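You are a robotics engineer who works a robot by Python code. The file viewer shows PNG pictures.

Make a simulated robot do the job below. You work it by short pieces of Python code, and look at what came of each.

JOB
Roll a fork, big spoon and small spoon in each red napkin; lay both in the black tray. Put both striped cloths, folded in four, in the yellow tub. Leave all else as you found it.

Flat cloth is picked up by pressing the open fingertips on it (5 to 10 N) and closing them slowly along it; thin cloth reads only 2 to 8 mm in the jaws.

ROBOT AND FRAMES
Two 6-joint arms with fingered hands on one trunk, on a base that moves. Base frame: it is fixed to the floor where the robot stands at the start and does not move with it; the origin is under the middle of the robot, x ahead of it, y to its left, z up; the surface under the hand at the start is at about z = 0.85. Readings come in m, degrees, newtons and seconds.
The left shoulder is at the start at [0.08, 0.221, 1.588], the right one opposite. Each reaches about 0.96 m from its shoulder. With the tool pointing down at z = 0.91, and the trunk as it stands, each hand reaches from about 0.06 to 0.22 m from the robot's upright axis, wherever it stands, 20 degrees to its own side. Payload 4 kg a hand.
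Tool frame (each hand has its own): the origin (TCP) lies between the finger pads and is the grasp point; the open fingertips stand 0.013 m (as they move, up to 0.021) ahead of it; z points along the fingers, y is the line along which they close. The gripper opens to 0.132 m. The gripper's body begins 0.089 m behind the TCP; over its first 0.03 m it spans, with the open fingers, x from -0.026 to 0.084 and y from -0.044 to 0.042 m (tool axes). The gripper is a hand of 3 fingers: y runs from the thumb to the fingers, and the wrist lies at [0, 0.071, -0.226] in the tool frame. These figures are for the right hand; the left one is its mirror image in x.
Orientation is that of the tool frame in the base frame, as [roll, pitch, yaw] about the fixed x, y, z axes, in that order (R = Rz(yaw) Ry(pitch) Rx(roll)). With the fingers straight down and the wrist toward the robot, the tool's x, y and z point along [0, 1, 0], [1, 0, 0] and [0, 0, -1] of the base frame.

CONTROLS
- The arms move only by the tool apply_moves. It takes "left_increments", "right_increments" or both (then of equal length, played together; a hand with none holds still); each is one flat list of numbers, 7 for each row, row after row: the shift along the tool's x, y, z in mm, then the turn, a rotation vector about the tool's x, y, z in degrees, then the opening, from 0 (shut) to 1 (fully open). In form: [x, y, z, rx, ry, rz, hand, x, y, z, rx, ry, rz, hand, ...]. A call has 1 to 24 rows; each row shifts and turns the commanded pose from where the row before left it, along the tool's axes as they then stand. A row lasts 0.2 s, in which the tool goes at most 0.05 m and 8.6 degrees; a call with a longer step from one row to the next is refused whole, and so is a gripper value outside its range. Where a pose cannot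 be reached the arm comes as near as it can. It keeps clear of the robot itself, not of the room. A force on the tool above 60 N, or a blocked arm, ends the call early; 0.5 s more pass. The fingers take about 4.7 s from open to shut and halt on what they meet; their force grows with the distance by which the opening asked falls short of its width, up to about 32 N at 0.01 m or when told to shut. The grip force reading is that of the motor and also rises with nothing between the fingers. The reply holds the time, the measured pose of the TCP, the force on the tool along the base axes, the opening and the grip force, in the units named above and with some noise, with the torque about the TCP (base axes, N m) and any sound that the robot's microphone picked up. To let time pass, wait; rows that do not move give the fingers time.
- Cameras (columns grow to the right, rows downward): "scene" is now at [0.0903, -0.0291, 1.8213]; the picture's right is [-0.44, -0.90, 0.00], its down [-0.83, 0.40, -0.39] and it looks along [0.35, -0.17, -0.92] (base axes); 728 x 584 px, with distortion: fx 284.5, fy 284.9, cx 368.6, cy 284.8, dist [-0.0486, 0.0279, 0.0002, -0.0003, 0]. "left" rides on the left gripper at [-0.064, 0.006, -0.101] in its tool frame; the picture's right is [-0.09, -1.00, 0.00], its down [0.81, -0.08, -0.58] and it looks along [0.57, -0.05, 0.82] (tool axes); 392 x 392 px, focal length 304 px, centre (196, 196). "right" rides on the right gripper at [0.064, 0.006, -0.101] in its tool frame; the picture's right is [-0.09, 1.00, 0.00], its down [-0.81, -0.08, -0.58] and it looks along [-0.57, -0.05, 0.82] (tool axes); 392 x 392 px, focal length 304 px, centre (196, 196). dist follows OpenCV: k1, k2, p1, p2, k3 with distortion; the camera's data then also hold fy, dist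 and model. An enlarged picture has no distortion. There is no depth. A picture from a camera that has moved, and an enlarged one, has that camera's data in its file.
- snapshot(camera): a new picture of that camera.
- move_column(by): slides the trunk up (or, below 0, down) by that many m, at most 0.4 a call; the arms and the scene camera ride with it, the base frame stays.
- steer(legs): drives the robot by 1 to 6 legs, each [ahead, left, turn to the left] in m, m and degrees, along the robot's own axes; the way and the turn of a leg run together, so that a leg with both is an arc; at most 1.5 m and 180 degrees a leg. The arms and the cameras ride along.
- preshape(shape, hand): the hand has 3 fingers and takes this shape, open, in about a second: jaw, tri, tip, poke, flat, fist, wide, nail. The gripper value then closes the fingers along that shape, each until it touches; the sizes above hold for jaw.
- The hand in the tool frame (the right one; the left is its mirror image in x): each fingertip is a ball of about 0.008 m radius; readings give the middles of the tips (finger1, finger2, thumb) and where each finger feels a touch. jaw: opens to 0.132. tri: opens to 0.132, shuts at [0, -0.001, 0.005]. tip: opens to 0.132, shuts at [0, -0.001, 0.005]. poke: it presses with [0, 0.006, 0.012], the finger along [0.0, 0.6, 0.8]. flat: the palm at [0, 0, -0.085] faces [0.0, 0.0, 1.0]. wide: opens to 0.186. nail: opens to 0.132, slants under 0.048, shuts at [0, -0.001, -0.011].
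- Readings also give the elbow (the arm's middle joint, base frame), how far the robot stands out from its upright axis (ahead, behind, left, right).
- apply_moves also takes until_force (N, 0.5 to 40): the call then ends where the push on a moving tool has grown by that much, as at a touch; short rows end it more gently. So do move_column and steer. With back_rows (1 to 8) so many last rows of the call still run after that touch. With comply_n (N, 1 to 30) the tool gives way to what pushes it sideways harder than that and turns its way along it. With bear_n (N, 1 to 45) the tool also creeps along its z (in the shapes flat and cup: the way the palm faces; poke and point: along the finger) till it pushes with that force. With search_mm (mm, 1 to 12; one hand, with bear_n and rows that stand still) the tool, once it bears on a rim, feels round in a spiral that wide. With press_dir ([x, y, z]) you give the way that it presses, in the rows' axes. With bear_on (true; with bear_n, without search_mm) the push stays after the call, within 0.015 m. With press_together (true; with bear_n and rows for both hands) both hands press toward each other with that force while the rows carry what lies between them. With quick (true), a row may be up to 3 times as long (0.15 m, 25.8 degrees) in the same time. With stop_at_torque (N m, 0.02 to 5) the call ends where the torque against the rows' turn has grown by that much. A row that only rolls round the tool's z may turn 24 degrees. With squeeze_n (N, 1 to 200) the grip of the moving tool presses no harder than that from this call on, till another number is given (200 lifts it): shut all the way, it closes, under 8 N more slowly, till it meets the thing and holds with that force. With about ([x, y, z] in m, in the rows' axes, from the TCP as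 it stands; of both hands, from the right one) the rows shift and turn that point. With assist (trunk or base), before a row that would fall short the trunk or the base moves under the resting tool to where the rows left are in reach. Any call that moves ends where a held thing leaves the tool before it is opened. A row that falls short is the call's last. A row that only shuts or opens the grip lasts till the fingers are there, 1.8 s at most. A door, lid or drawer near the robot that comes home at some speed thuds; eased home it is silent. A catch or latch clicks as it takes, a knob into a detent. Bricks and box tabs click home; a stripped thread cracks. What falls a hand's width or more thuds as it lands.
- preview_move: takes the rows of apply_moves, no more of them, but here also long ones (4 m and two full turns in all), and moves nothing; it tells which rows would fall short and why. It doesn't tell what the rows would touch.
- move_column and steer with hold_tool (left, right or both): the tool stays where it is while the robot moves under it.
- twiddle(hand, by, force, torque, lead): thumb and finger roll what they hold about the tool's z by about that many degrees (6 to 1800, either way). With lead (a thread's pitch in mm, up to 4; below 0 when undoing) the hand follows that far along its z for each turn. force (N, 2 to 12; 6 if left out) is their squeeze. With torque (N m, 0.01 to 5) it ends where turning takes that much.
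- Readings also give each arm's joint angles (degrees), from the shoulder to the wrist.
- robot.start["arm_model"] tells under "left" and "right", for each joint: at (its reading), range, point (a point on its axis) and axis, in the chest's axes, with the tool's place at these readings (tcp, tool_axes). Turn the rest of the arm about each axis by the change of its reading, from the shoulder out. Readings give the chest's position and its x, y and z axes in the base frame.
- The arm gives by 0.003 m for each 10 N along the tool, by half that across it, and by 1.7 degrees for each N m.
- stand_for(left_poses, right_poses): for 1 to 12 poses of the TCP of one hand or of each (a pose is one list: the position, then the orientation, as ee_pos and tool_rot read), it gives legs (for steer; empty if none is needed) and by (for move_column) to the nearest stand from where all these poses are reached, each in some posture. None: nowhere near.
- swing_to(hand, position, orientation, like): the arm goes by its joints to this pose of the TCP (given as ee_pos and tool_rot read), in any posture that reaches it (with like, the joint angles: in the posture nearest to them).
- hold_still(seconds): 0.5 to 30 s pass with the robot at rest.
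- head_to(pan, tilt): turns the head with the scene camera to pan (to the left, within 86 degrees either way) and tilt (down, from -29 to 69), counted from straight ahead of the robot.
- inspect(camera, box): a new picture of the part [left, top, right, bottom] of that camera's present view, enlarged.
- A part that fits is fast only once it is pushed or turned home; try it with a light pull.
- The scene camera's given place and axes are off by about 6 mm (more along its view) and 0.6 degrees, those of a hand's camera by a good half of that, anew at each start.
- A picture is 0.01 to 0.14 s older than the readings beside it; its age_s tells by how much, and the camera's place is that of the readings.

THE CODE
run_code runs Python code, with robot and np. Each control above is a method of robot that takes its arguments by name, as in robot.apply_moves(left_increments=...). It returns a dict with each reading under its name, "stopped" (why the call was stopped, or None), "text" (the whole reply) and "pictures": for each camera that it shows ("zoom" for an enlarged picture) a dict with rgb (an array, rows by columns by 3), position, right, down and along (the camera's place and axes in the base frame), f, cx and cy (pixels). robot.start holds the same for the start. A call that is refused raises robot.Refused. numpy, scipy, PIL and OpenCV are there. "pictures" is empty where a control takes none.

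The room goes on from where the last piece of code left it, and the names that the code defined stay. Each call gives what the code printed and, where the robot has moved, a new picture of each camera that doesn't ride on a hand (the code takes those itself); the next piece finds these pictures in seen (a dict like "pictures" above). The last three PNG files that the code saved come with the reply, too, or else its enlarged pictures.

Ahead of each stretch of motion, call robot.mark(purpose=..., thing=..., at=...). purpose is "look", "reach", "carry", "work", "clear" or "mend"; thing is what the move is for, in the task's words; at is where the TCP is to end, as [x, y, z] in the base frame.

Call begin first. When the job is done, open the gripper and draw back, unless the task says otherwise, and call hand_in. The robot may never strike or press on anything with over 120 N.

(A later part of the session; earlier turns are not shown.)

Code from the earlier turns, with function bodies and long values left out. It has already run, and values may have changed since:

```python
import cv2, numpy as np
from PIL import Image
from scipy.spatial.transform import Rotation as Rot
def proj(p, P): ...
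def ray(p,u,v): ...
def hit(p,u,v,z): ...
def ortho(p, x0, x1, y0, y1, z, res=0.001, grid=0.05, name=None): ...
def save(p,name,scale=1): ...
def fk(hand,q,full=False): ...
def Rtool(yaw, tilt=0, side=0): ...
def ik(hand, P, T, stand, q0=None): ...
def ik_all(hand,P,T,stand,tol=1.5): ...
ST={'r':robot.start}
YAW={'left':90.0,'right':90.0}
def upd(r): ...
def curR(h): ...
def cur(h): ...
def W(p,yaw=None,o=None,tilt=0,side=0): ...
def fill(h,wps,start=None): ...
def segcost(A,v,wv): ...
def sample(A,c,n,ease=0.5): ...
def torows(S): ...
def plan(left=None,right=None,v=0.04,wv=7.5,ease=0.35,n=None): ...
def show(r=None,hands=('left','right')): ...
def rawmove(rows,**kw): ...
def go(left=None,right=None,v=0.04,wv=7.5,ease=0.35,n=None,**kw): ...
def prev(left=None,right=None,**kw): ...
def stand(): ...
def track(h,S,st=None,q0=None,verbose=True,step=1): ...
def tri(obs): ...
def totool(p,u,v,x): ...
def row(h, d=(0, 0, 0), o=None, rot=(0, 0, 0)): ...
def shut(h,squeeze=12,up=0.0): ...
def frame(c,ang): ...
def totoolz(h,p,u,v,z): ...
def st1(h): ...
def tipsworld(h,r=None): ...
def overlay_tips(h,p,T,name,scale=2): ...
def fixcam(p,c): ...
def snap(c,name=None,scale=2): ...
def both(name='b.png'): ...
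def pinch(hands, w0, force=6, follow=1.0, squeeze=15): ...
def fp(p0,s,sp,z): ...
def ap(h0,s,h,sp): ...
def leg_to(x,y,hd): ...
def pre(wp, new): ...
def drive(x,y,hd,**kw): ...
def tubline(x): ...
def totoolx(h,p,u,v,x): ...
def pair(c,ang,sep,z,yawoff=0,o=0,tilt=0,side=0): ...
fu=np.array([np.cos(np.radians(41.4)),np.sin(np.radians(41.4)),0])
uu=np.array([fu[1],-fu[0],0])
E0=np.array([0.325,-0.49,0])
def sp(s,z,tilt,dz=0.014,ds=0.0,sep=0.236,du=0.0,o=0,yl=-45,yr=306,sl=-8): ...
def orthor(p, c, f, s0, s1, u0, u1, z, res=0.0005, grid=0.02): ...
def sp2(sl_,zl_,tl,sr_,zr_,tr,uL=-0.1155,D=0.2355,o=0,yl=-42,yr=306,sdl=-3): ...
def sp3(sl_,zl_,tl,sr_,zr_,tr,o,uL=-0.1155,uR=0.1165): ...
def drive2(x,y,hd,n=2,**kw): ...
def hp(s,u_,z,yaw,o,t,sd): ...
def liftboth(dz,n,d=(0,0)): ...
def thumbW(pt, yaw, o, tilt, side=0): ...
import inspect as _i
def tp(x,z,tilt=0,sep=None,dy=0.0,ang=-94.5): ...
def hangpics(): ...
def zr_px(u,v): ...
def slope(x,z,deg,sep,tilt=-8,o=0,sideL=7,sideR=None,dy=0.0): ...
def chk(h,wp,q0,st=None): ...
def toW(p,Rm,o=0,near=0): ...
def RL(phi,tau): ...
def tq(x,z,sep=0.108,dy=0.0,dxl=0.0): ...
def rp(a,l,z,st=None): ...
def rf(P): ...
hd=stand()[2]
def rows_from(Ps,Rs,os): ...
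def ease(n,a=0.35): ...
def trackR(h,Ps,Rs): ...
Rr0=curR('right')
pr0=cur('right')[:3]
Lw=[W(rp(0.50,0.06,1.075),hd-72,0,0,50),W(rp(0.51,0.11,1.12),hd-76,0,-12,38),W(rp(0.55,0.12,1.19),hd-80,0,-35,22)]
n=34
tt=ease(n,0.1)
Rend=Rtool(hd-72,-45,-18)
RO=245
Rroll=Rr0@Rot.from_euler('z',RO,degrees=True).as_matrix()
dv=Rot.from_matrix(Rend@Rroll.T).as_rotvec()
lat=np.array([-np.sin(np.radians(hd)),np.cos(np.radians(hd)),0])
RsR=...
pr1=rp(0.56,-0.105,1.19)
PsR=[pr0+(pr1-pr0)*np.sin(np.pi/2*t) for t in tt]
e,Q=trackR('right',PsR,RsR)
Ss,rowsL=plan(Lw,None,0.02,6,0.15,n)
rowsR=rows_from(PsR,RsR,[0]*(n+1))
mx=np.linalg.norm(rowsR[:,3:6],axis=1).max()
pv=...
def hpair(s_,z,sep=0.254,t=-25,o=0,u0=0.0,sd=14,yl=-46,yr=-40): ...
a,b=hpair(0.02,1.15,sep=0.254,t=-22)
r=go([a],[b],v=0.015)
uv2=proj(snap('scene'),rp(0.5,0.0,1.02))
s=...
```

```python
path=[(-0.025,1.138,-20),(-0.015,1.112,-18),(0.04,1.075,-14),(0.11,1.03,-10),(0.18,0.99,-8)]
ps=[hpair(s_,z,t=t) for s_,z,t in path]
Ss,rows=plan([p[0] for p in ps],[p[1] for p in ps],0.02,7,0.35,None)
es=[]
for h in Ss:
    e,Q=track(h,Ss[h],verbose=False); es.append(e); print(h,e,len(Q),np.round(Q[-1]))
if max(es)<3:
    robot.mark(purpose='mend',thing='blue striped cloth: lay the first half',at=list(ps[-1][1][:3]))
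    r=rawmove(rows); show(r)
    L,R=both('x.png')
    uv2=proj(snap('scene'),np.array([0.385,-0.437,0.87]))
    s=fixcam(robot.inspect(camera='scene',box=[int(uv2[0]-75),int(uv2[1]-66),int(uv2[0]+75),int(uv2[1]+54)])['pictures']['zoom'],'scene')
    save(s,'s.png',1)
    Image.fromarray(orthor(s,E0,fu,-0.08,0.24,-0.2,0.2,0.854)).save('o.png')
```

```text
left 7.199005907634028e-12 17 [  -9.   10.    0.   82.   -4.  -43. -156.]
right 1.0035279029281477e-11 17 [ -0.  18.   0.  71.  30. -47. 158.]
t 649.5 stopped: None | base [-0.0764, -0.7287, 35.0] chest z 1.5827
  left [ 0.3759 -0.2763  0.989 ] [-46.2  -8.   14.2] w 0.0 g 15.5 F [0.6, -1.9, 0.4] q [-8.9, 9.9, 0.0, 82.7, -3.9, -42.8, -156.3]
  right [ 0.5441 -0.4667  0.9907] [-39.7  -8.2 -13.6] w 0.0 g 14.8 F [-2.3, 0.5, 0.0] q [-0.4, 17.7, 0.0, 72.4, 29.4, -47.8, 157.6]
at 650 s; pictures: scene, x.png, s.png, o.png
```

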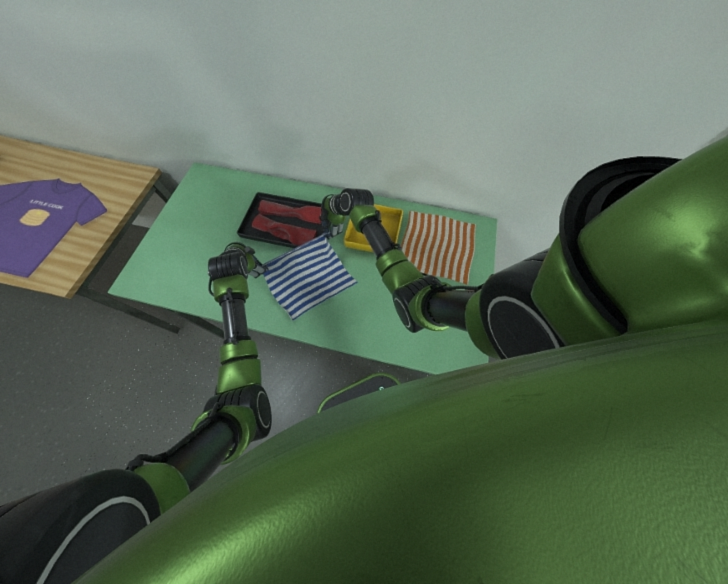

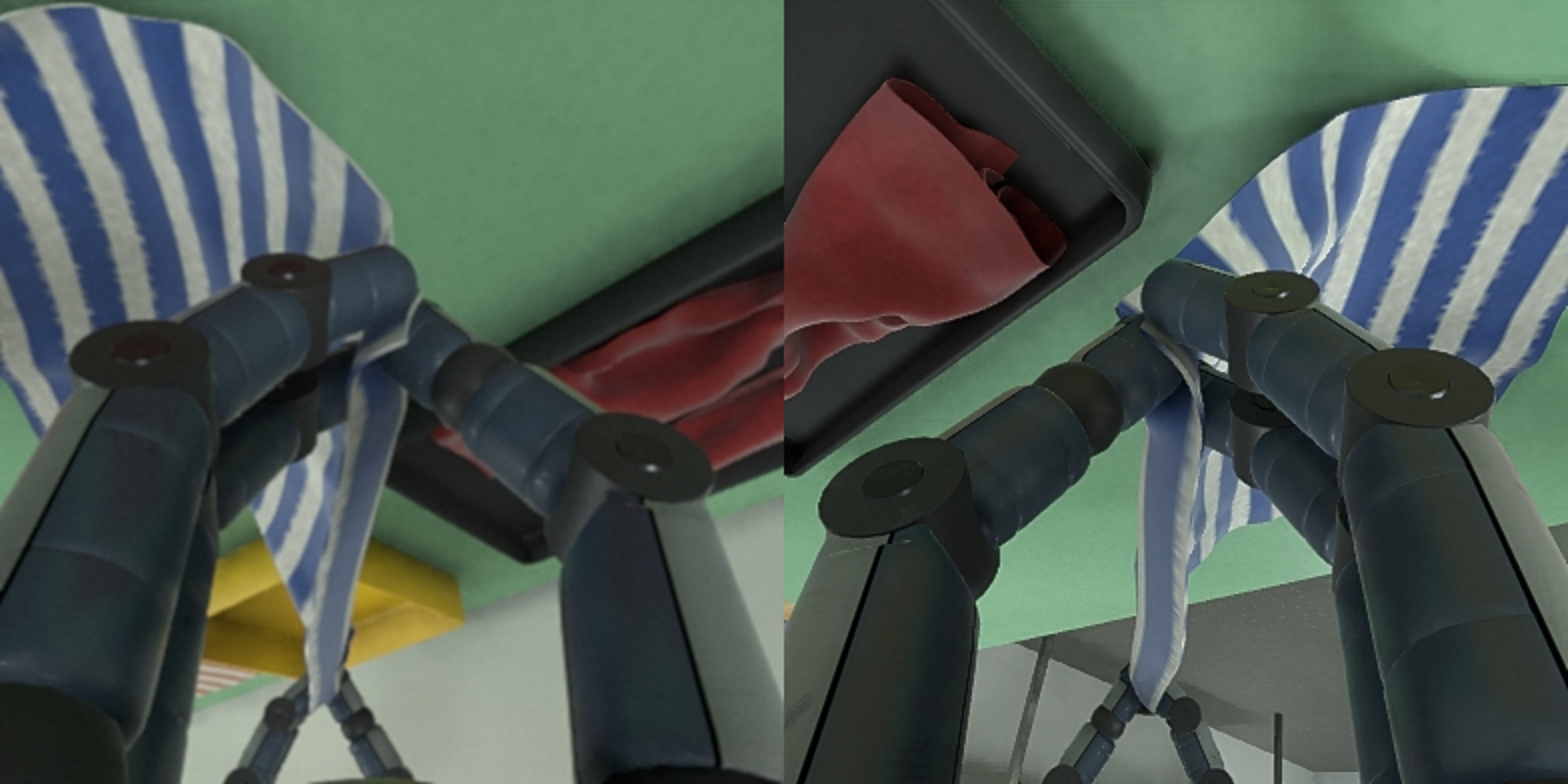

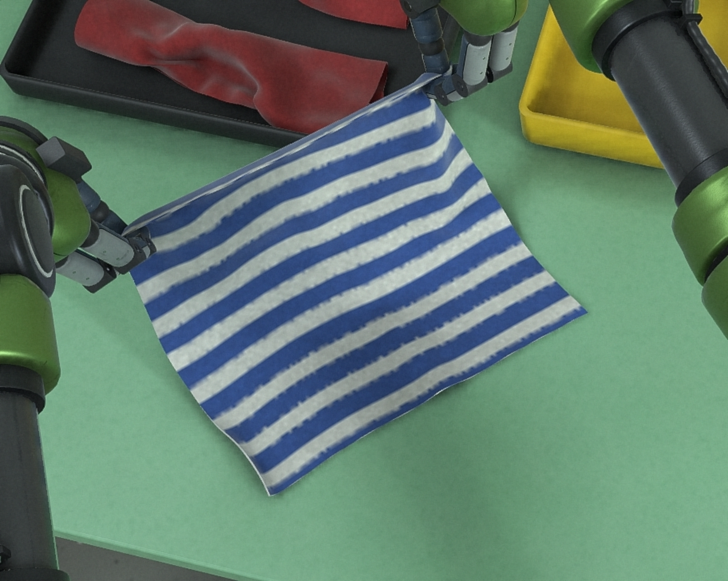

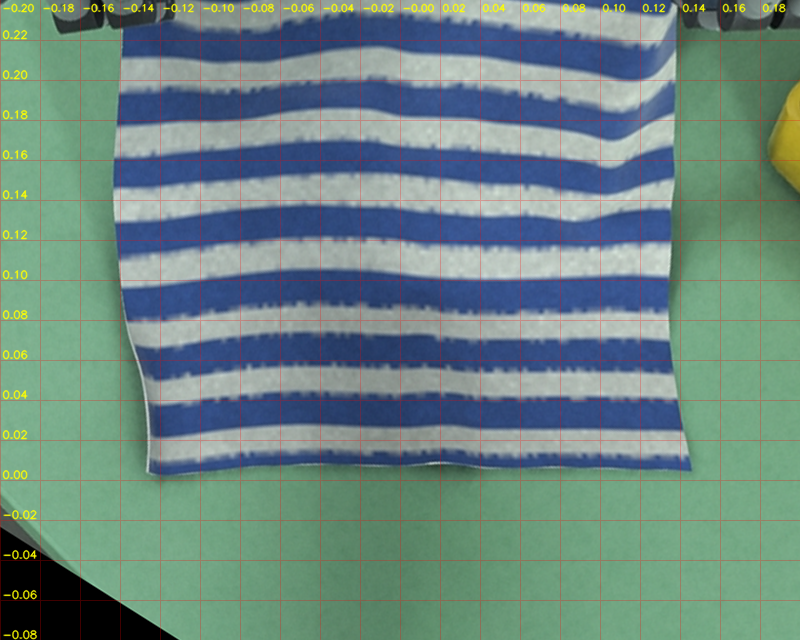

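```python
path=[(0.168,0.968,-12,0.003),(0.12,0.943,-20,0.006),(0.065,0.908,-27,0.009),(0.034,0.878,-30,0.009)]
ps=[hpair(s_,z,t=t,u0=u0,sep=0.253) for s_,z,t,u0 in path]
Ss,rows=plan([p[0] for p in ps],[p[1] for p in ps],0.018,7,0.35,None)
es=[]
for h in Ss:
    e,Q=track(h,Ss[h],verbose=False); es.append(e); print(h,e,len(Q)); print(np.round(Q[::3]))
if max(es)<3:
    robot.mark(purpose='mend',thing='blue striped cloth: fold in half',at=list(ps[-1][1][:3]))
    r=rawmove(rows); show(r)
    L,R=both('x.png')
    s=fixcam(robot.inspect(camera='scene',box=[int(uv2[0]-75),int(uv2[1]-66),int(uv2[0]+75),int(uv2[1]+54)])['pictures']['zoom'],'scene')
    save(s,'s.png',1)
    Image.fromarray(np.hstack([orthor(L,E0,fu,-0.04,0.2,-0.18,0.0,0.854),orthor(R,E0,fu,-0.04,0.2,0.0,0.18,0.854)])).save('o.png')
```

```text
left 2.447877398349438e-11 12
[[  -9.   10.    0.   82.   -4.  -43. -156.]
 [ -11.    4.    0.   82.  -12.  -32. -149.]
 [ -17.   -7.    0.   85.  -40.  -20. -121.]
 [ -23.  -12.    0.   81.  -86.  -19.  -74.]]
right 4.283106099827076e-12 12
[[ -0.  18.   0.  71.  30. -48. 157.]
 [  1.  12.   0.  73.  39. -39. 147.]
 [  4.  -0.   0.  79.  60. -33. 124.]
 [  7.  -6.   0.  76.  83. -31.  98.]]
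t 652.5 stopped: None | base [-0.0764, -0.7287, 35.0] chest z 1.5827
  left [ 0.2735 -0.3797  0.8789] [-45.8 -29.7  13.8] w 0.0 g 14.6 F [1.2, -1.4, 0.7] q [-25.1, -12.3, 0.0, 78.3, -98.5, -22.0, -60.2]
  right [ 0.4398 -0.5692  0.8781] [-40.4 -30.  -14.4] w 0.0 g 14.9 F [-1.1, -0.7, 0.4] q [8.0, -7.6, 0.0, 73.6, 92.7, -32.1, 87.6]
at 652 s; pictures: scene, x.png, s.png, o.png
```

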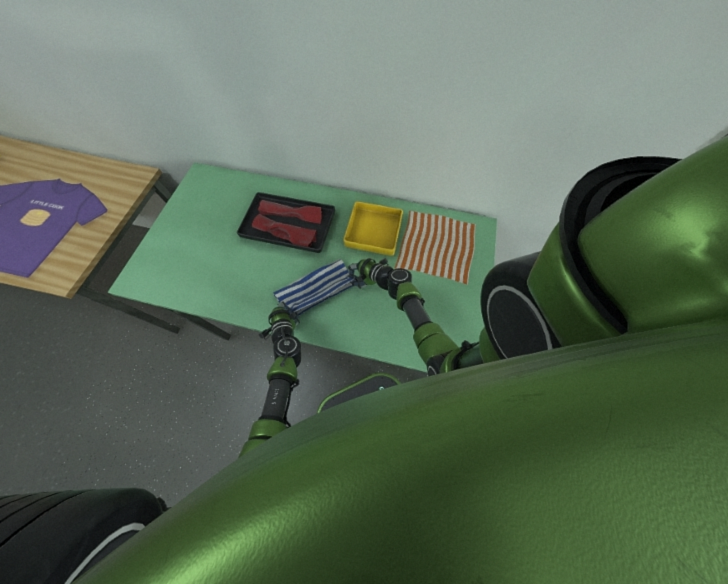

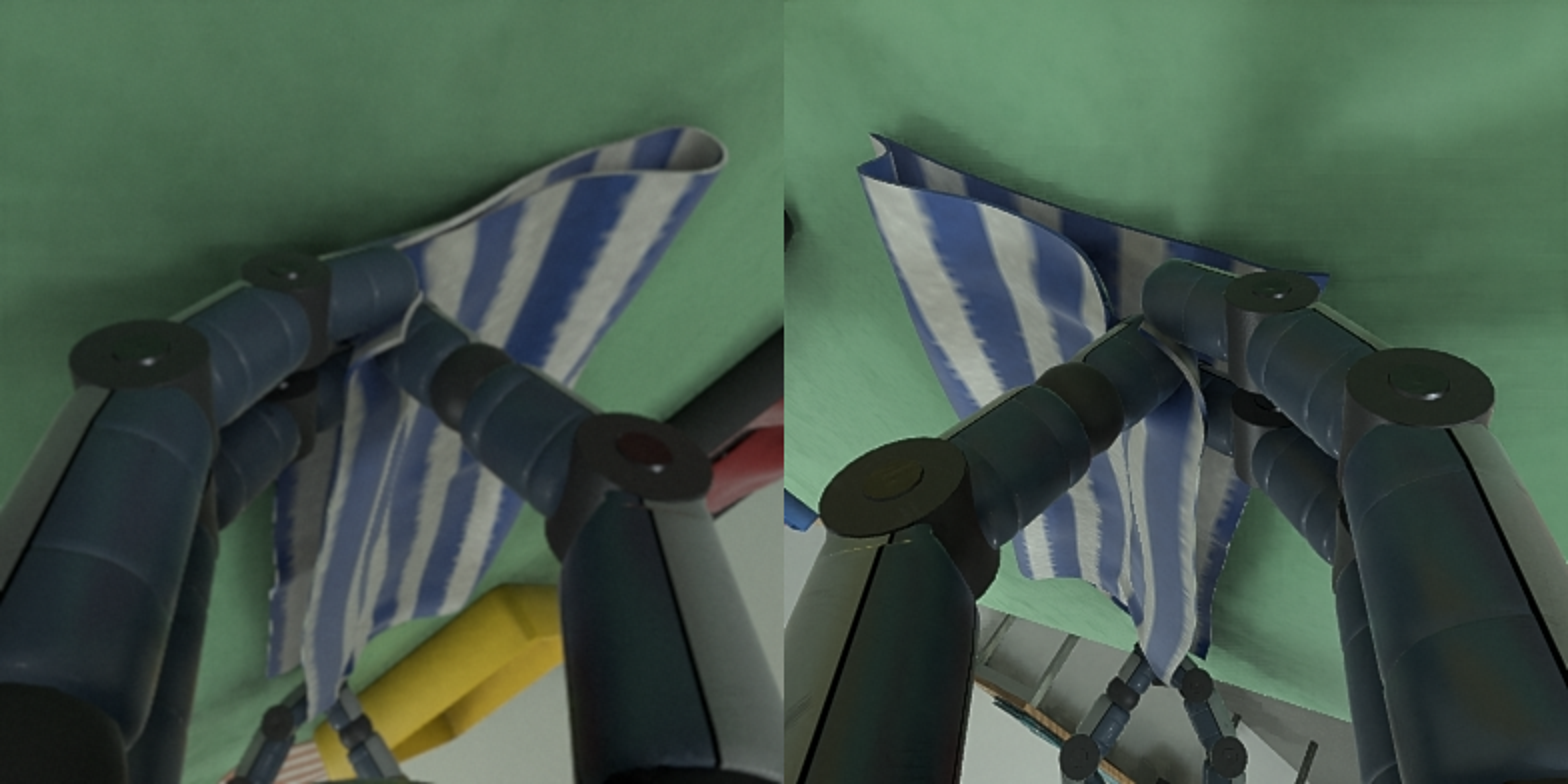

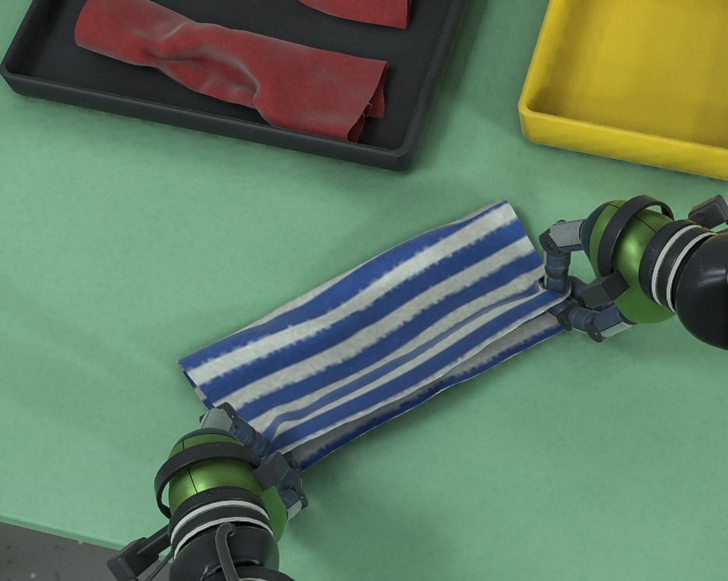

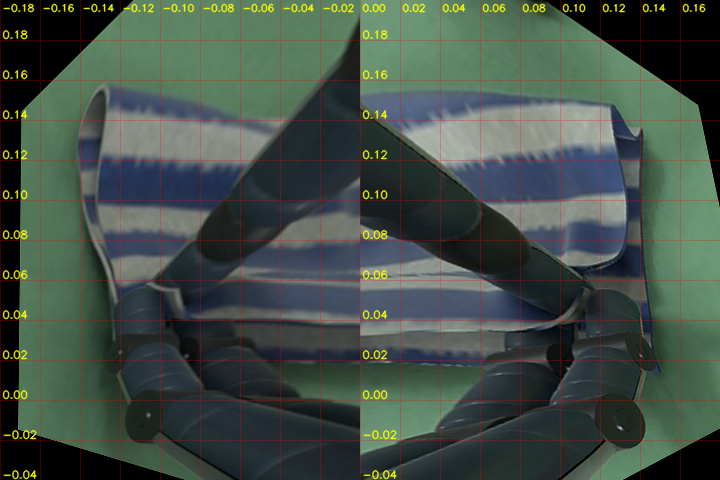

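```python
a,b=hpair(0.0255,0.872,t=-30,u0=0.010,sep=0.253)
r=go([a],[b],v=0.006)
robot.mark(purpose='clear',thing='blue striped cloth',at=list(hpair(-0.04,0.93)[1][:3]))
path=[(0.0245,0.873,-30,0.10),(0.012,0.876,-28,0.17),(-0.02,0.884,-22,0.22),(-0.04,0.94,-14,0.3)]
ps=[hpair(s_,z,t=t,u0=0.010,sep=0.257,o=o_) for s_,z,t,o_ in path]
r=rawmove({h:np.array([row(h,o=0.10)]) for h in ('left','right')})
r=go([p[0] for p in ps[1:]],[p[1] for p in ps[1:]],v=0.015); show(r)
s=fixcam(robot.inspect(camera='scene',box=[int(uv2[0]-75),int(uv2[1]-66),int(uv2[0]+75),int(uv2[1]+54)])['pictures']['zoom'],'scene')
save(s,'s.png',1)
Image.fromarray(orthor(s,E0,fu,-0.04,0.2,-0.2,0.2,0.856)).save('o.png')
L,R=both('x.png')
```

```text
t 657.2 stopped: None | base [-0.0764, -0.7287, 35.0] chest z 1.5827
  left [ 0.2161 -0.4284  0.9394] [-45.8 -14.   14. ] w 0.0397 g 0.0 F [0.1, 0.1, -0.1] q [-27.7, -21.8, 0.0, 103.7, -36.4, -34.2, -118.1]
  right [ 0.3861 -0.6211  0.9391] [-39.9 -14.3 -13.9] w 0.0394 g 0.1 F [-0.2, -1.8, -0.2] q [8.7, -17.4, 0.0, 100.4, 46.0, -43.3, 136.6]
at 657 s; pictures: scene, s.png, o.png, x.png
```

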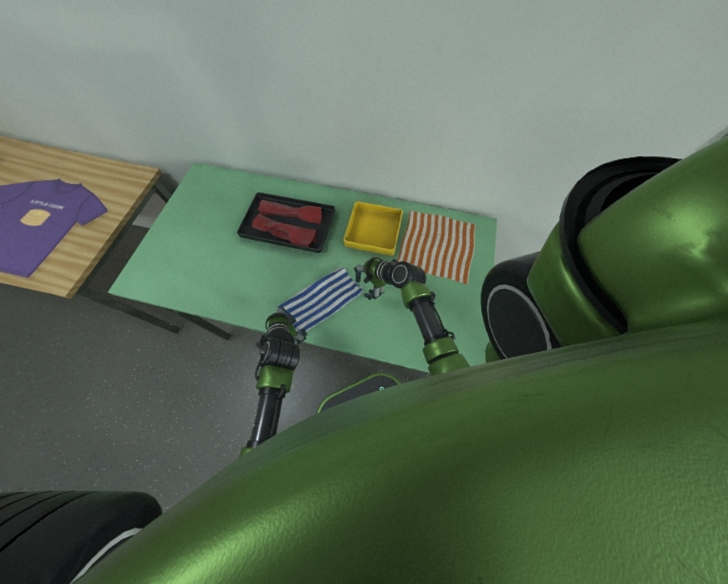

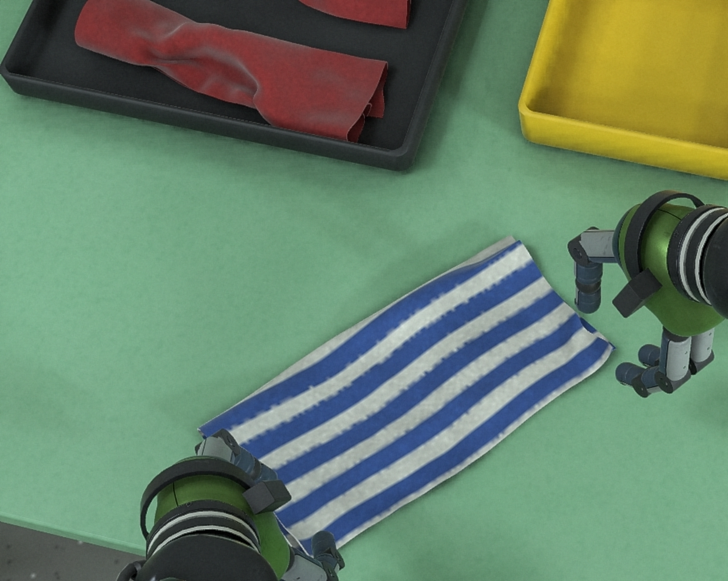

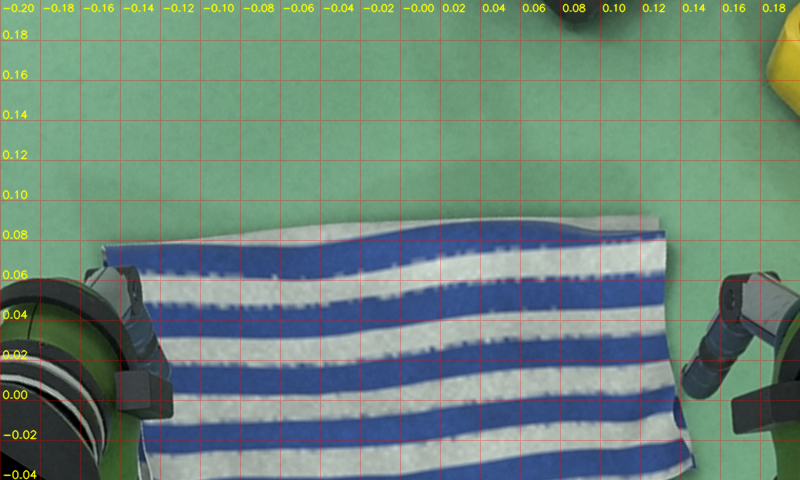

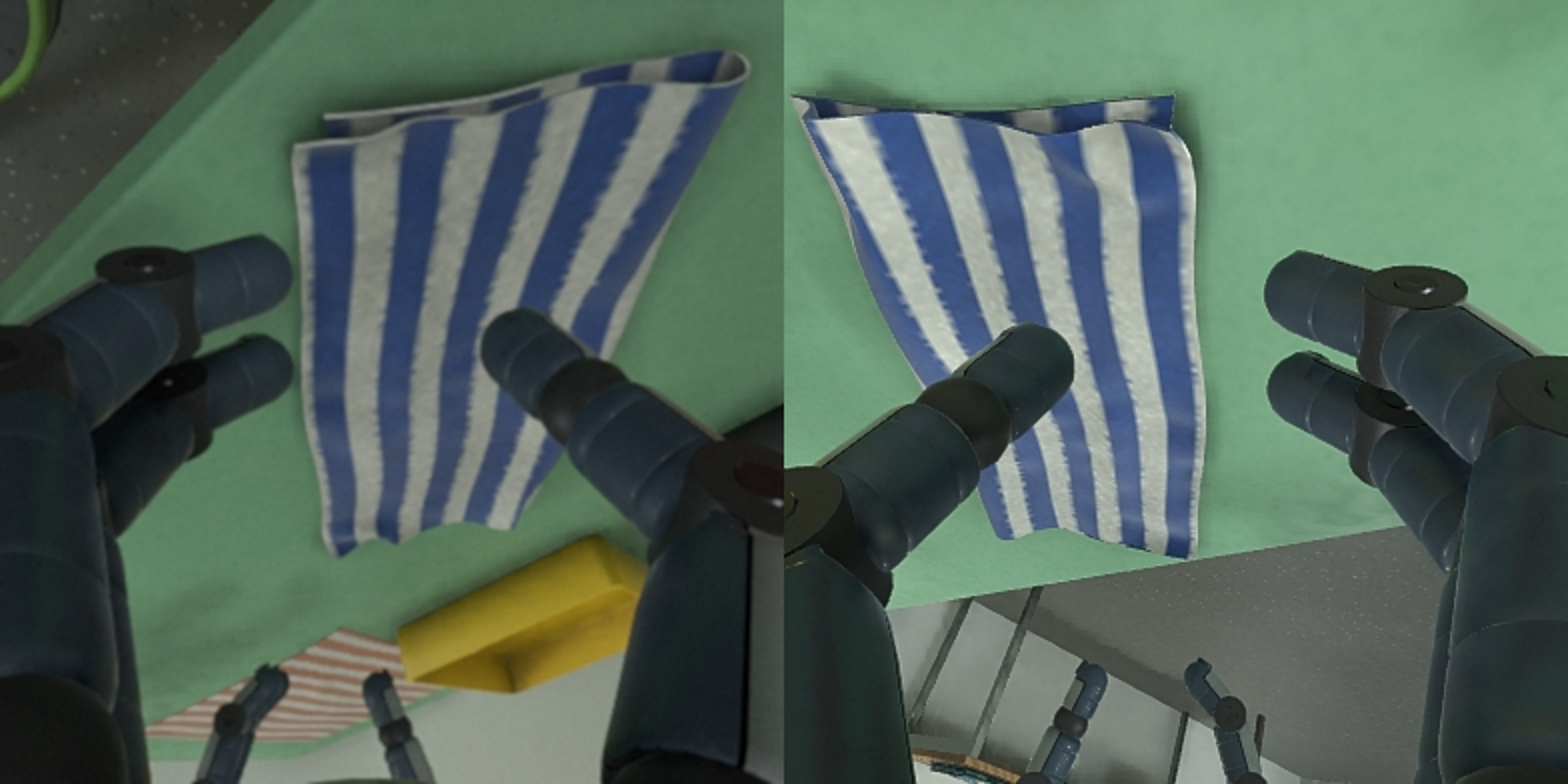

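```python
Image.fromarray(np.hstack([orthor(L,E0,fu,-0.10,0.14,-0.18,0.0,0.854,res=0.0003),orthor(R,E0,fu,-0.10,0.14,0.0,0.18,0.854,res=0.0003)])).save('o.png')
def su(P): d=np.array(P)-E0; d[2]=0; return round(float(d@fu),4),round(float(d@uu),4)
for k,p,px,z in (('L top corner',L,(293,144),0.859),('L bot corner',L,(325,114),0.854),('L crease',L,(749,67),0.86),('R bot corner',R,(1174-784,96),0.854),('R top corner',R,(1190-784,150),0.859),('R crease',R,(793-784,97),0.856)):
    X=hit(p,px[0]/2,px[1]/2,z); print(k,np.round(X,4),su(X))
print(E0,fu,uu)
```

```text
L top corner [ 0.2086 -0.4337  0.859 ] (-0.0501, -0.1192)
L bot corner [ 0.2115 -0.4229  0.854 ] (-0.0408, -0.1255)
L crease [ 0.2906 -0.325   0.86  ] (0.0833, -0.1465)
R bot corner [ 0.4094 -0.6166  0.854 ] (-0.0204, 0.1508)
R top corner [ 0.3967 -0.612   0.859 ] (-0.0269, 0.1389)
R crease [ 0.488  -0.5215  0.856 ] (0.1014, 0.1314)
[ 0.325 -0.49   0.   ] [0.7501 0.6613 0.    ] [ 0.6613 -0.7501  0.    ]
at 657 s; pictures: o.png
```

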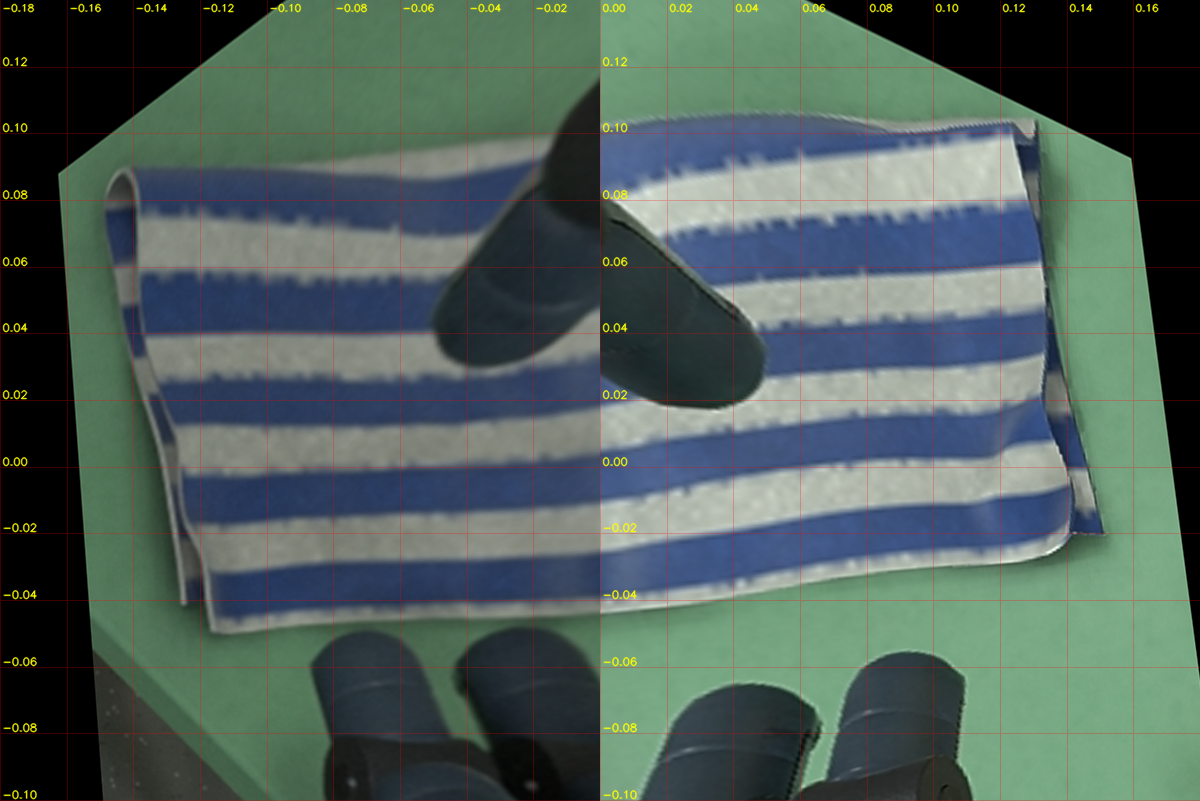

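```python
B=(-0.095,-0.05,-41); T=(0.0,-0.565,-4.5)
Pc=np.array([0.2906,-0.325]); Po=np.array([0.2105,-0.4265])
e_=(Po-Pc)/np.linalg.norm(Po-Pc); n_=np.array([-e_[1],e_[0]]); angE=np.degrees(np.arctan2(e_[1],e_[0])); print(angE,n_,np.linalg.norm(Po-Pc))
mid=(Pc+Po)/2
W0=0.040; cen=mid+n_*(W0/2+0.008-0.009)
a,b=pair(cen,angE,0.084,0.868,0,W0/0.132,-3,5)
qL=[-15,0,0,90,-5,-50,-160]; qR=[-15,0,0,90,-5,-50,-155]
for cz in (1.5827,1.4647):
    print('chest',cz,chk('left',a,qL,(*B,cz)),chk('right',b,qR,(*B,cz)))
    for x,z,t in ((0.50,1.13,-10),(0.60,1.08,-5),(0.70,1.04,-5),(0.775,1.0,-10),(0.74,0.975,-15),(0.68,0.94,-20),(0.63,0.89,-22)):
        l_,r_=tp(x,z,t,sep=0.084); print((x,z,t),chk('left',l_,qL,(*T,cz)),chk('right',r_,qR,(*T,cz)))
```

```text
-128.27917997585752 [ 0.785  -0.6195] 0.12929911059245536
chest 1.5827 (array([ -29.,    2.,   74.,  -28.,  -39., -130.]), np.float64(0.0)) (array([ -23.,   -0.,   76.,  -17.,  -35., -148.]), np.float64(0.0))
(0.5, 1.13, -10) (array([ -25.,   -2.,  121.,  -15.,  -70., -154.]), np.float64(0.0)) (array([ -27.,   -1.,  120.,  -18.,  -71., -151.]), np.float64(0.0))
(0.6, 1.08, -5) (array([ -19.,   12.,   96.,   -9.,  -64., -158.]), np.float64(0.0)) (array([ -21.,   13.,   95.,  -11.,  -64., -155.]), np.float64(0.0))
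(0.7, 1.04, -5) (array([ -15.,   27.,   67.,   -7.,  -50., -160.]), np.float64(0.0)) (array([ -17.,   28.,   66.,  -10.,  -50., -156.]), np.float64(0.0))
(0.775, 1.0, -10) (array([ -14.,   43.,   31.,  -13.,  -25., -155.]), np.float64(0.0)) (array([ -15.,   45.,   28.,  -19.,  -24., -147.]), np.float64(0.0))
(0.74, 0.975, -15) (array([ -15.,   31.,   47.,  -18.,  -24., -150.]), np.float64(0.0)) (array([ -17.,   32.,   45.,  -24.,  -24., -142.]), np.float64(0.0))
(0.68, 0.94, -20) (array([ -18.,   18.,   59.,  -30.,  -20., -138.]), np.float64(0.0)) (array([ -20.,   19.,   57.,  -38.,  -21., -129.]), np.float64(0.0))
(0.63, 0.89, -22) (array([ -20.,   12.,   57.,  -57.,  -15., -110.]), np.float64(0.0)) (array([ -22.,   13.,   56.,  -63.,  -17., -102.]), np.float64(0.0))
chest 1.4647 (array([ -29.,   -1.,   98.,  -21.,  -58., -142.]), np.float64(0.0)) (array([ -23.,   -3.,  100.,  -12.,  -55., -155.]), np.float64(0.0))
(0.5, 1.13, -10) (array([ -25.,    9.,  131.,  -14.,  -91., -160.]), np.float64(0.0)) (array([ -27.,    9.,  130.,  -17.,  -91., -157.]), np.float64(0.0))
(0.6, 1.08, -5) (array([ -19.,   19.,  108.,   -8.,  -82., -161.]), np.float64(0.0)) (array([ -21.,   19.,  107.,  -10.,  -82., -158.]), np.float64(0.0))
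(0.7, 1.04, -5) (array([ -15.,   30.,   83.,   -6.,  -68., -163.]), np.float64(0.0)) (array([ -17.,   30.,   82.,   -8.,  -68., -159.]), np.float64(0.0))
(0.775, 1.0, -10) (array([ -14.,   38.,   61.,   -7.,  -49., -162.]), np.float64(0.0)) (array([ -15.,   39.,   60.,  -10.,  -49., -158.]), np.float64(0.0))
(0.74, 0.975, -15) (array([ -15.,   28.,   72.,  -10.,  -45., -160.]), np.float64(0.0)) (array([ -17.,   29.,   71.,  -14.,  -45., -155.]), np.float64(0.0))
(0.68, 0.94, -20) (array([ -18.,   15.,   83.,  -16.,  -40., -155.]), np.float64(0.0)) (array([ -20.,   16.,   82.,  -20.,  -40., -149.]), np.float64(0.0))
(0.63, 0.89, -22) (array([ -20.,    7.,   85.,  -23.,  -32., -146.]), np.float64(0.0)) (array([ -22.,    8.,   84.,  -29.,  -34., -140.]), np.float64(0.0))
at 657 s; pictures: none, as the robot has not moved
```

```python
robot.mark(purpose='mend',thing='blue striped cloth: reach for the end of the strip',at=list(b[:3]))
r=drive2(*B)
a1,b1=pair(cen,angE,0.15,0.95,0,W0/0.132,-8,8)
Rm=Rtool(*b1[3:6]); q,e=ik('right',b1[:3],Rm,stand(),np.array(qR,float)); print(np.round(q),e)
r=upd(robot.swing_to(hand='right',position=[float(x) for x in b1[:3]],orientation=[float(x) for x in Rot.from_matrix(Rm).as_euler('xyz',degrees=True)],like=[float(x) for x in q]))
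YAW['right']=b1[3]; show(r)
a2,b2=pair(cen,angE,0.092,0.905,0,W0/0.132,-4,6)
r=go([a2],[b2],v=0.02); show(r)
L,R=both('x.png')
```

```text
t 661.2 stopped: None | base [-0.096, -0.0485, -41.1] chest z 1.5827
  left [ 0.2681 -0.2569  0.9399] [-121.7  -14.1   14.2] w 0.0397 g 0.0 F [0.4, -0.2, 0.8] q [-27.9, -21.7, 0.0, 103.7, -36.7, -34.4, -117.8]
  right [ 0.1226 -0.4683  0.9405] [-115.7  -14.4  -13.7] w 0.0394 g 0.1 F [-1.7, 0.5, -0.1] q [8.9, -17.4, 0.0, 100.4, 46.2, -43.3, 136.4]
[ -16.   -7.    0.   96.   -6.  -41. -161.] 4.2307464727235627e-13
t 667.3 stopped: None | base [-0.0956, -0.0485, -41.2] chest z 1.5827
  left [ 0.2681 -0.2594  0.9393] [-121.6  -14.    14. ] w 0.0397 g 0.0 F [-0.2, 0.2, 0.3] q [-27.7, -21.8, 0.0, 103.7, -36.4, -34.2, -118.1]
  right [ 0.2199 -0.4458  0.9496] [231.6  -8.   -8. ] w 0.0394 g 0.0 F [-0.8, -0.1, 0.3] q [-16.2, -7.4, 0.0, 96.3, -6.4, -40.6, -160.8]
t 669.1 stopped: None | base [-0.0956, -0.0485, -41.2] chest z 1.5827
  left [ 0.2937 -0.351   0.9053] [-128.5   -4.3    5.9] w 0.04 g 0.0 F [0.3, 0.4, 0.6] q [-28.4, -0.8, 0.0, 83.2, -25.1, -43.2, -135.0]
  right [ 0.2361 -0.4237  0.905 ] [231.9  -3.9  -6. ] w 0.0394 g 0.0 F [-1.2, 0.6, -0.2] q [-21.2, -2.8, 0.0, 85.4, -13.0, -39.6, -152.8]
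at 669 s; pictures: scene, x.png
```

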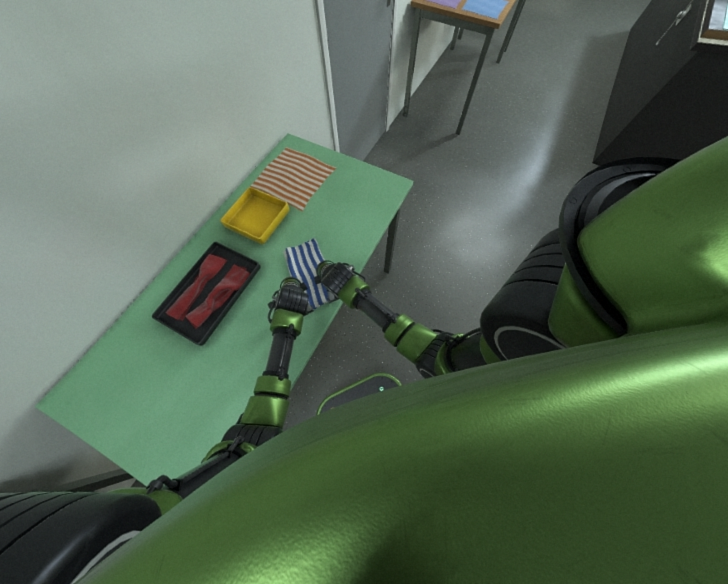

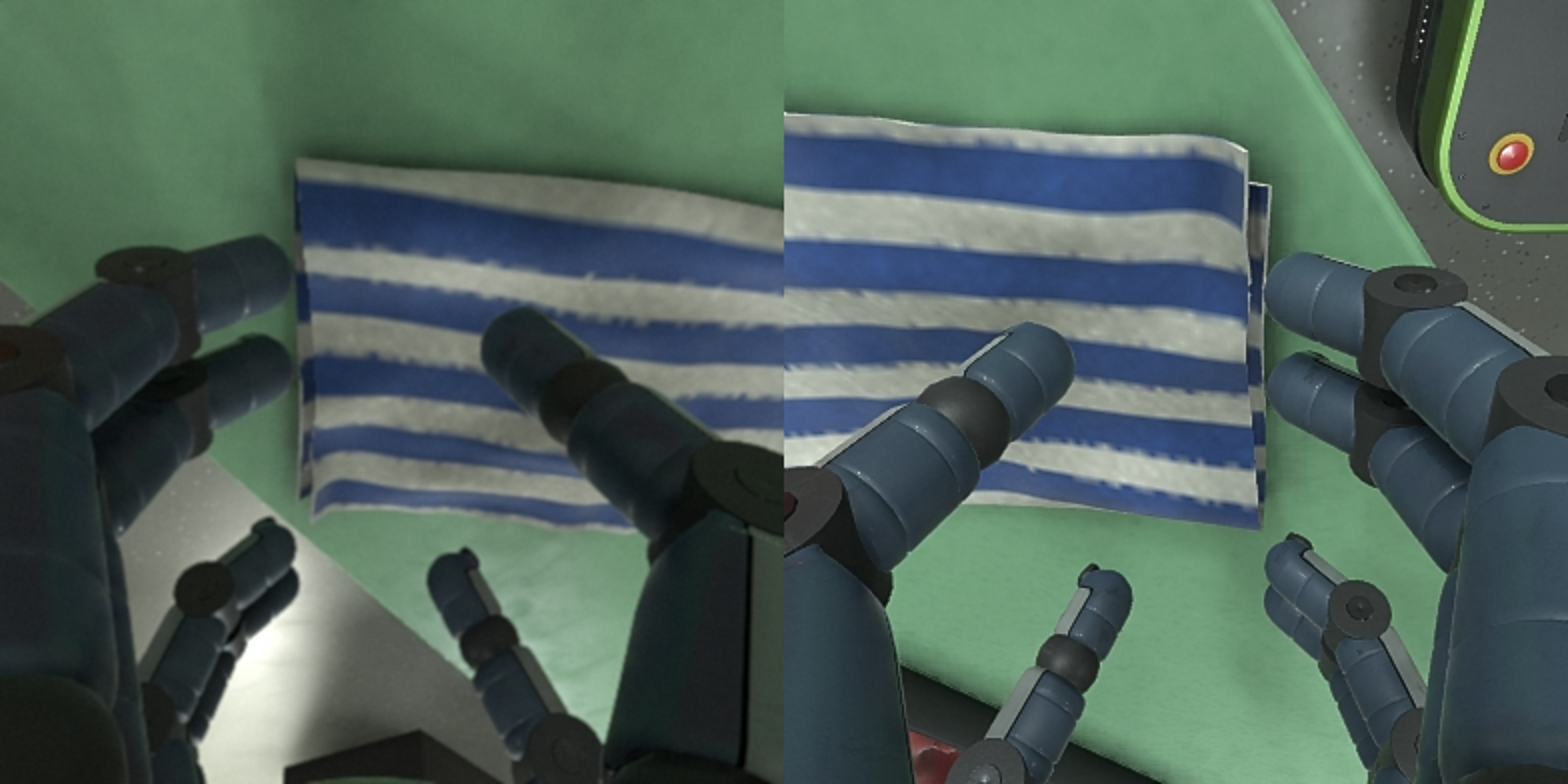

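```python
def en(P): d=np.array(P[:2])-mid; return round(float(d@n_),4),round(float(d@e_),4)
for k,p,px,z in (('crease',L,(297,160),0.858),('L bottom edge',L,(297,260),0.854),('L bottom edge2',L,(298,350),0.854),('R bot corner',R,(1272-784,185),0.854),('R top corner',R,(1247-784,150),0.859),('R bot edge',R,(1267-784,300),0.854),('R top edge',R,(1247-784,300),0.858)):
    print(k,en(hit(p,px[0]/2,px[1]/2,z)))
for h in ('left','right'):
    c=cur(h); Rm=curR(h); print(h,[en(c[:3]+Rm@np.array(t)) for t in ST['r'][h+'_fingertips']])
```

```text
crease (-0.0025, -0.0647)
L bottom edge (-0.0031, -0.0365)
L bottom edge2 (-0.0031, -0.0063)
R bot corner (-0.0048, 0.0603)
R top corner (0.0012, 0.0709)
R bot edge (-0.0039, 0.0276)
R top edge (0.0017, 0.0305)
left [(-0.0083, -0.058), (-0.0089, -0.0335), (0.0477, -0.046)]
right [(-0.0087, 0.0584), (-0.0096, 0.034), (0.0472, 0.0462)]
at 669 s; pictures: none, as the robot has not moved
```

```python
cen2=cen-n_*0.003-e_*0.002
a,b=pair(cen2,angE,0.082,0.8675,0,W0/0.132,-4,5.5)
pv=prev([a],[b]) if False else None
robot.mark(purpose='mend',thing='blue striped cloth: pinch the end of the strip',at=list(b[:3]))
r=go([a],[b],v=0.012); show(r)
r=pinch(['left','right'],W0,force=6,follow=-1.0); show(r)
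L,R=both('x.png')
```

```text
t 670.4 stopped: None | base [-0.0956, -0.0485, -41.2] chest z 1.5828
  left [ 0.2896 -0.3524  0.8679] [-128.5   -3.8    5.7] w 0.04 g 0.2 F [0.7, 0.0, 1.8] q [-29.0, 1.3, 0.0, 74.5, -28.8, -38.0, -129.9]
  right [ 0.2392 -0.4162  0.8681] [231.9  -4.2  -5.8] w 0.0394 g 0.1 F [-0.7, 0.1, 0.5] q [-22.7, -1.1, 0.0, 77.1, -17.5, -33.4, -147.2]
[0.3047, -0.3659, 0.8646] w 0.0065 g 15.6 F [-1.5, 1.2, 6.5] touch None tips [[-0.0115, 0.0072, 0.003], [0.0116, 0.0062, 0.003], [-0.0001, -0.0062, 0.0012]]
[0.2559, -0.4278, 0.864] w 0.0065 g 14.7 F [-2.3, 2.6, 4.9] touch [[0.0165, 0.005, 0.0128], None, None] tips [[0.012, 0.0071, 0.0034], [-0.0115, 0.0079, 0.0025], [-0.0002, -0.0051, 0.001]]
t 674.0 stopped: None | base [-0.0956, -0.0485, -41.1] chest z 1.5828
  left [ 0.3047 -0.3659  0.8646] [-128.4   -3.8    5.7] w 0.0065 g 15.6 F [-1.5, 1.2, 6.5] q [-27.6, 4.6, 0.0, 69.9, -28.3, -36.2, -130.8]
  right [ 0.2559 -0.4278  0.864 ] [231.4  -4.1  -5.7] w 0.0065 g 14.7 F [-2.3, 2.6, 4.9] q [-21.8, 2.5, 0.0, 72.2, -17.6, -32.3, -147.2]
at 674 s; pictures: scene, x.png
```

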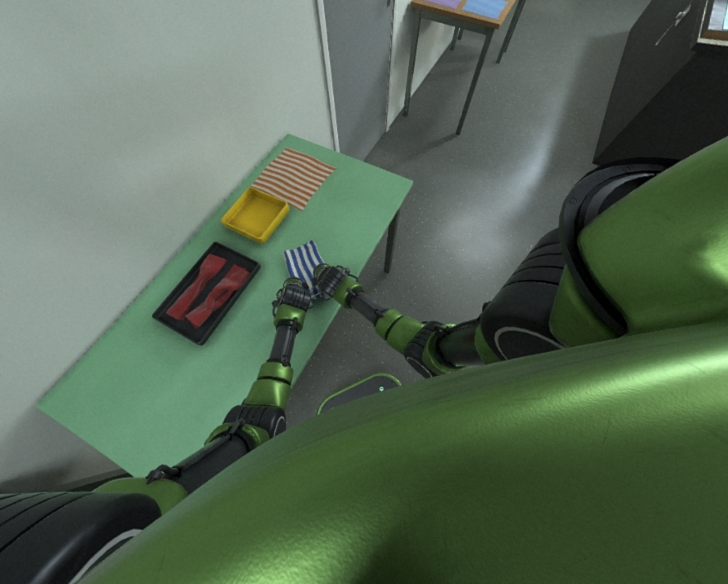

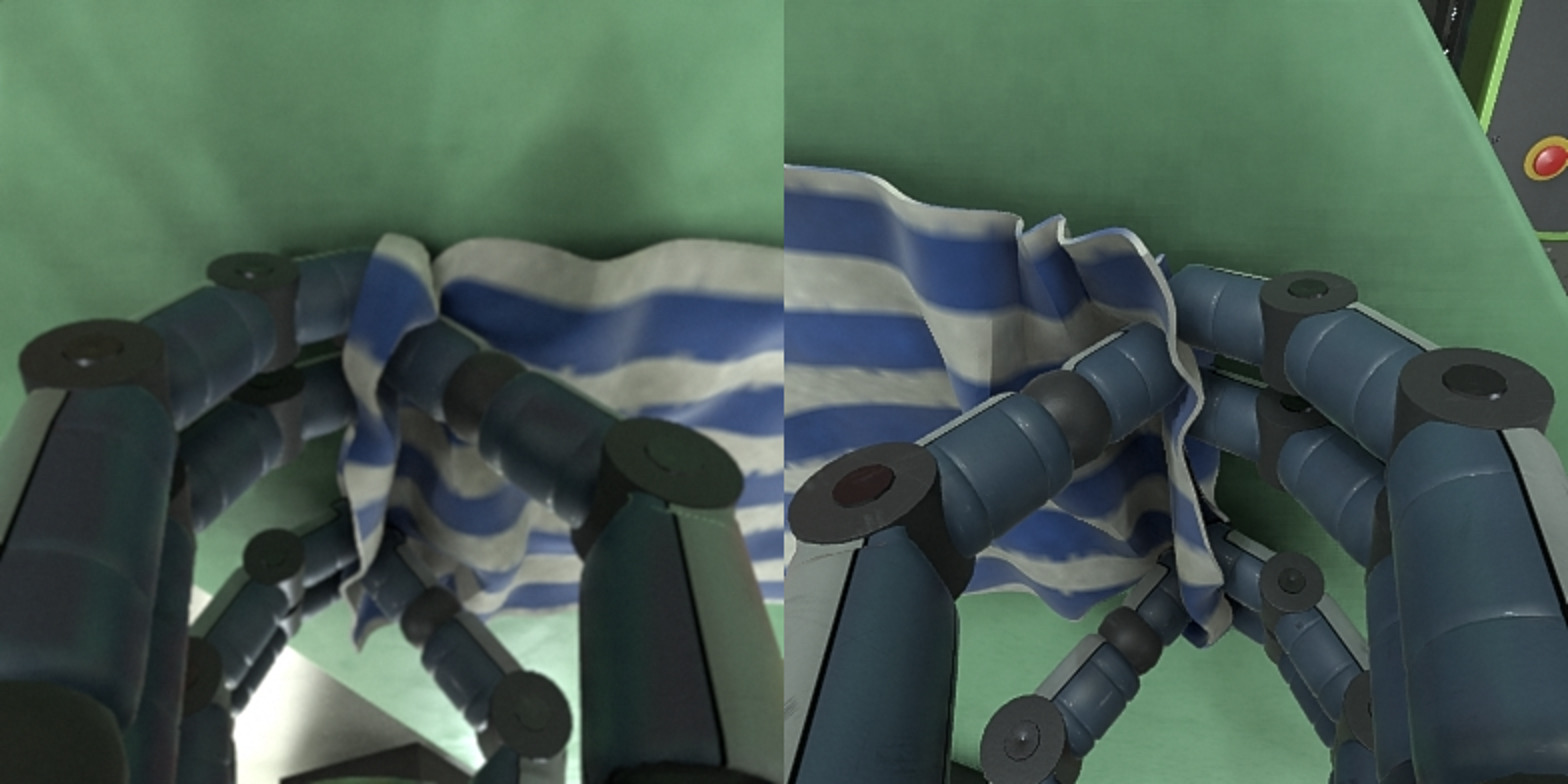

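```python
robot.mark(purpose='mend',thing='blue striped cloth: lift the end of the strip',at=list(cur('right')[:3]+[0,0,0.06]))
r=liftboth(0.06,7,d=tuple(n_*0.012)); show(r)
L,R=both('x.png')
zr=fixcam(robot.inspect(camera='right',box=[60,50,260,250])['pictures']['zoom'],'right')
uv2=proj(snap('scene'),np.array([0.33,-0.44,0.87]))
s=fixcam(robot.inspect(camera='scene',box=[int(uv2[0]-50),int(uv2[1]-40),int(uv2[0]+50),int(uv2[1]+40)])['pictures']['zoom'],'scene')
save(s,'s.png',1); save(zr,'z.png',2)
```

```text
t 676.1 stopped: None | base [-0.0956, -0.0485, -41.2] chest z 1.5827
  left [ 0.3145 -0.3734  0.9216] [-128.5   -3.8    5.7] w 0.0031 g 15.2 F [-0.5, -0.8, 0.0] q [-26.7, 3.3, 0.0, 81.5, -22.4, -45.2, -138.8]
  right [ 0.2656 -0.4355  0.9221] [231.4  -4.1  -5.7] w 0.005 g 14.8 F [-0.6, 0.7, -0.2] q [-21.3, 1.4, 0.0, 83.7, -13.4, -42.1, -152.6]
at 676 s; pictures: scene, x.png, s.png, z.png
```

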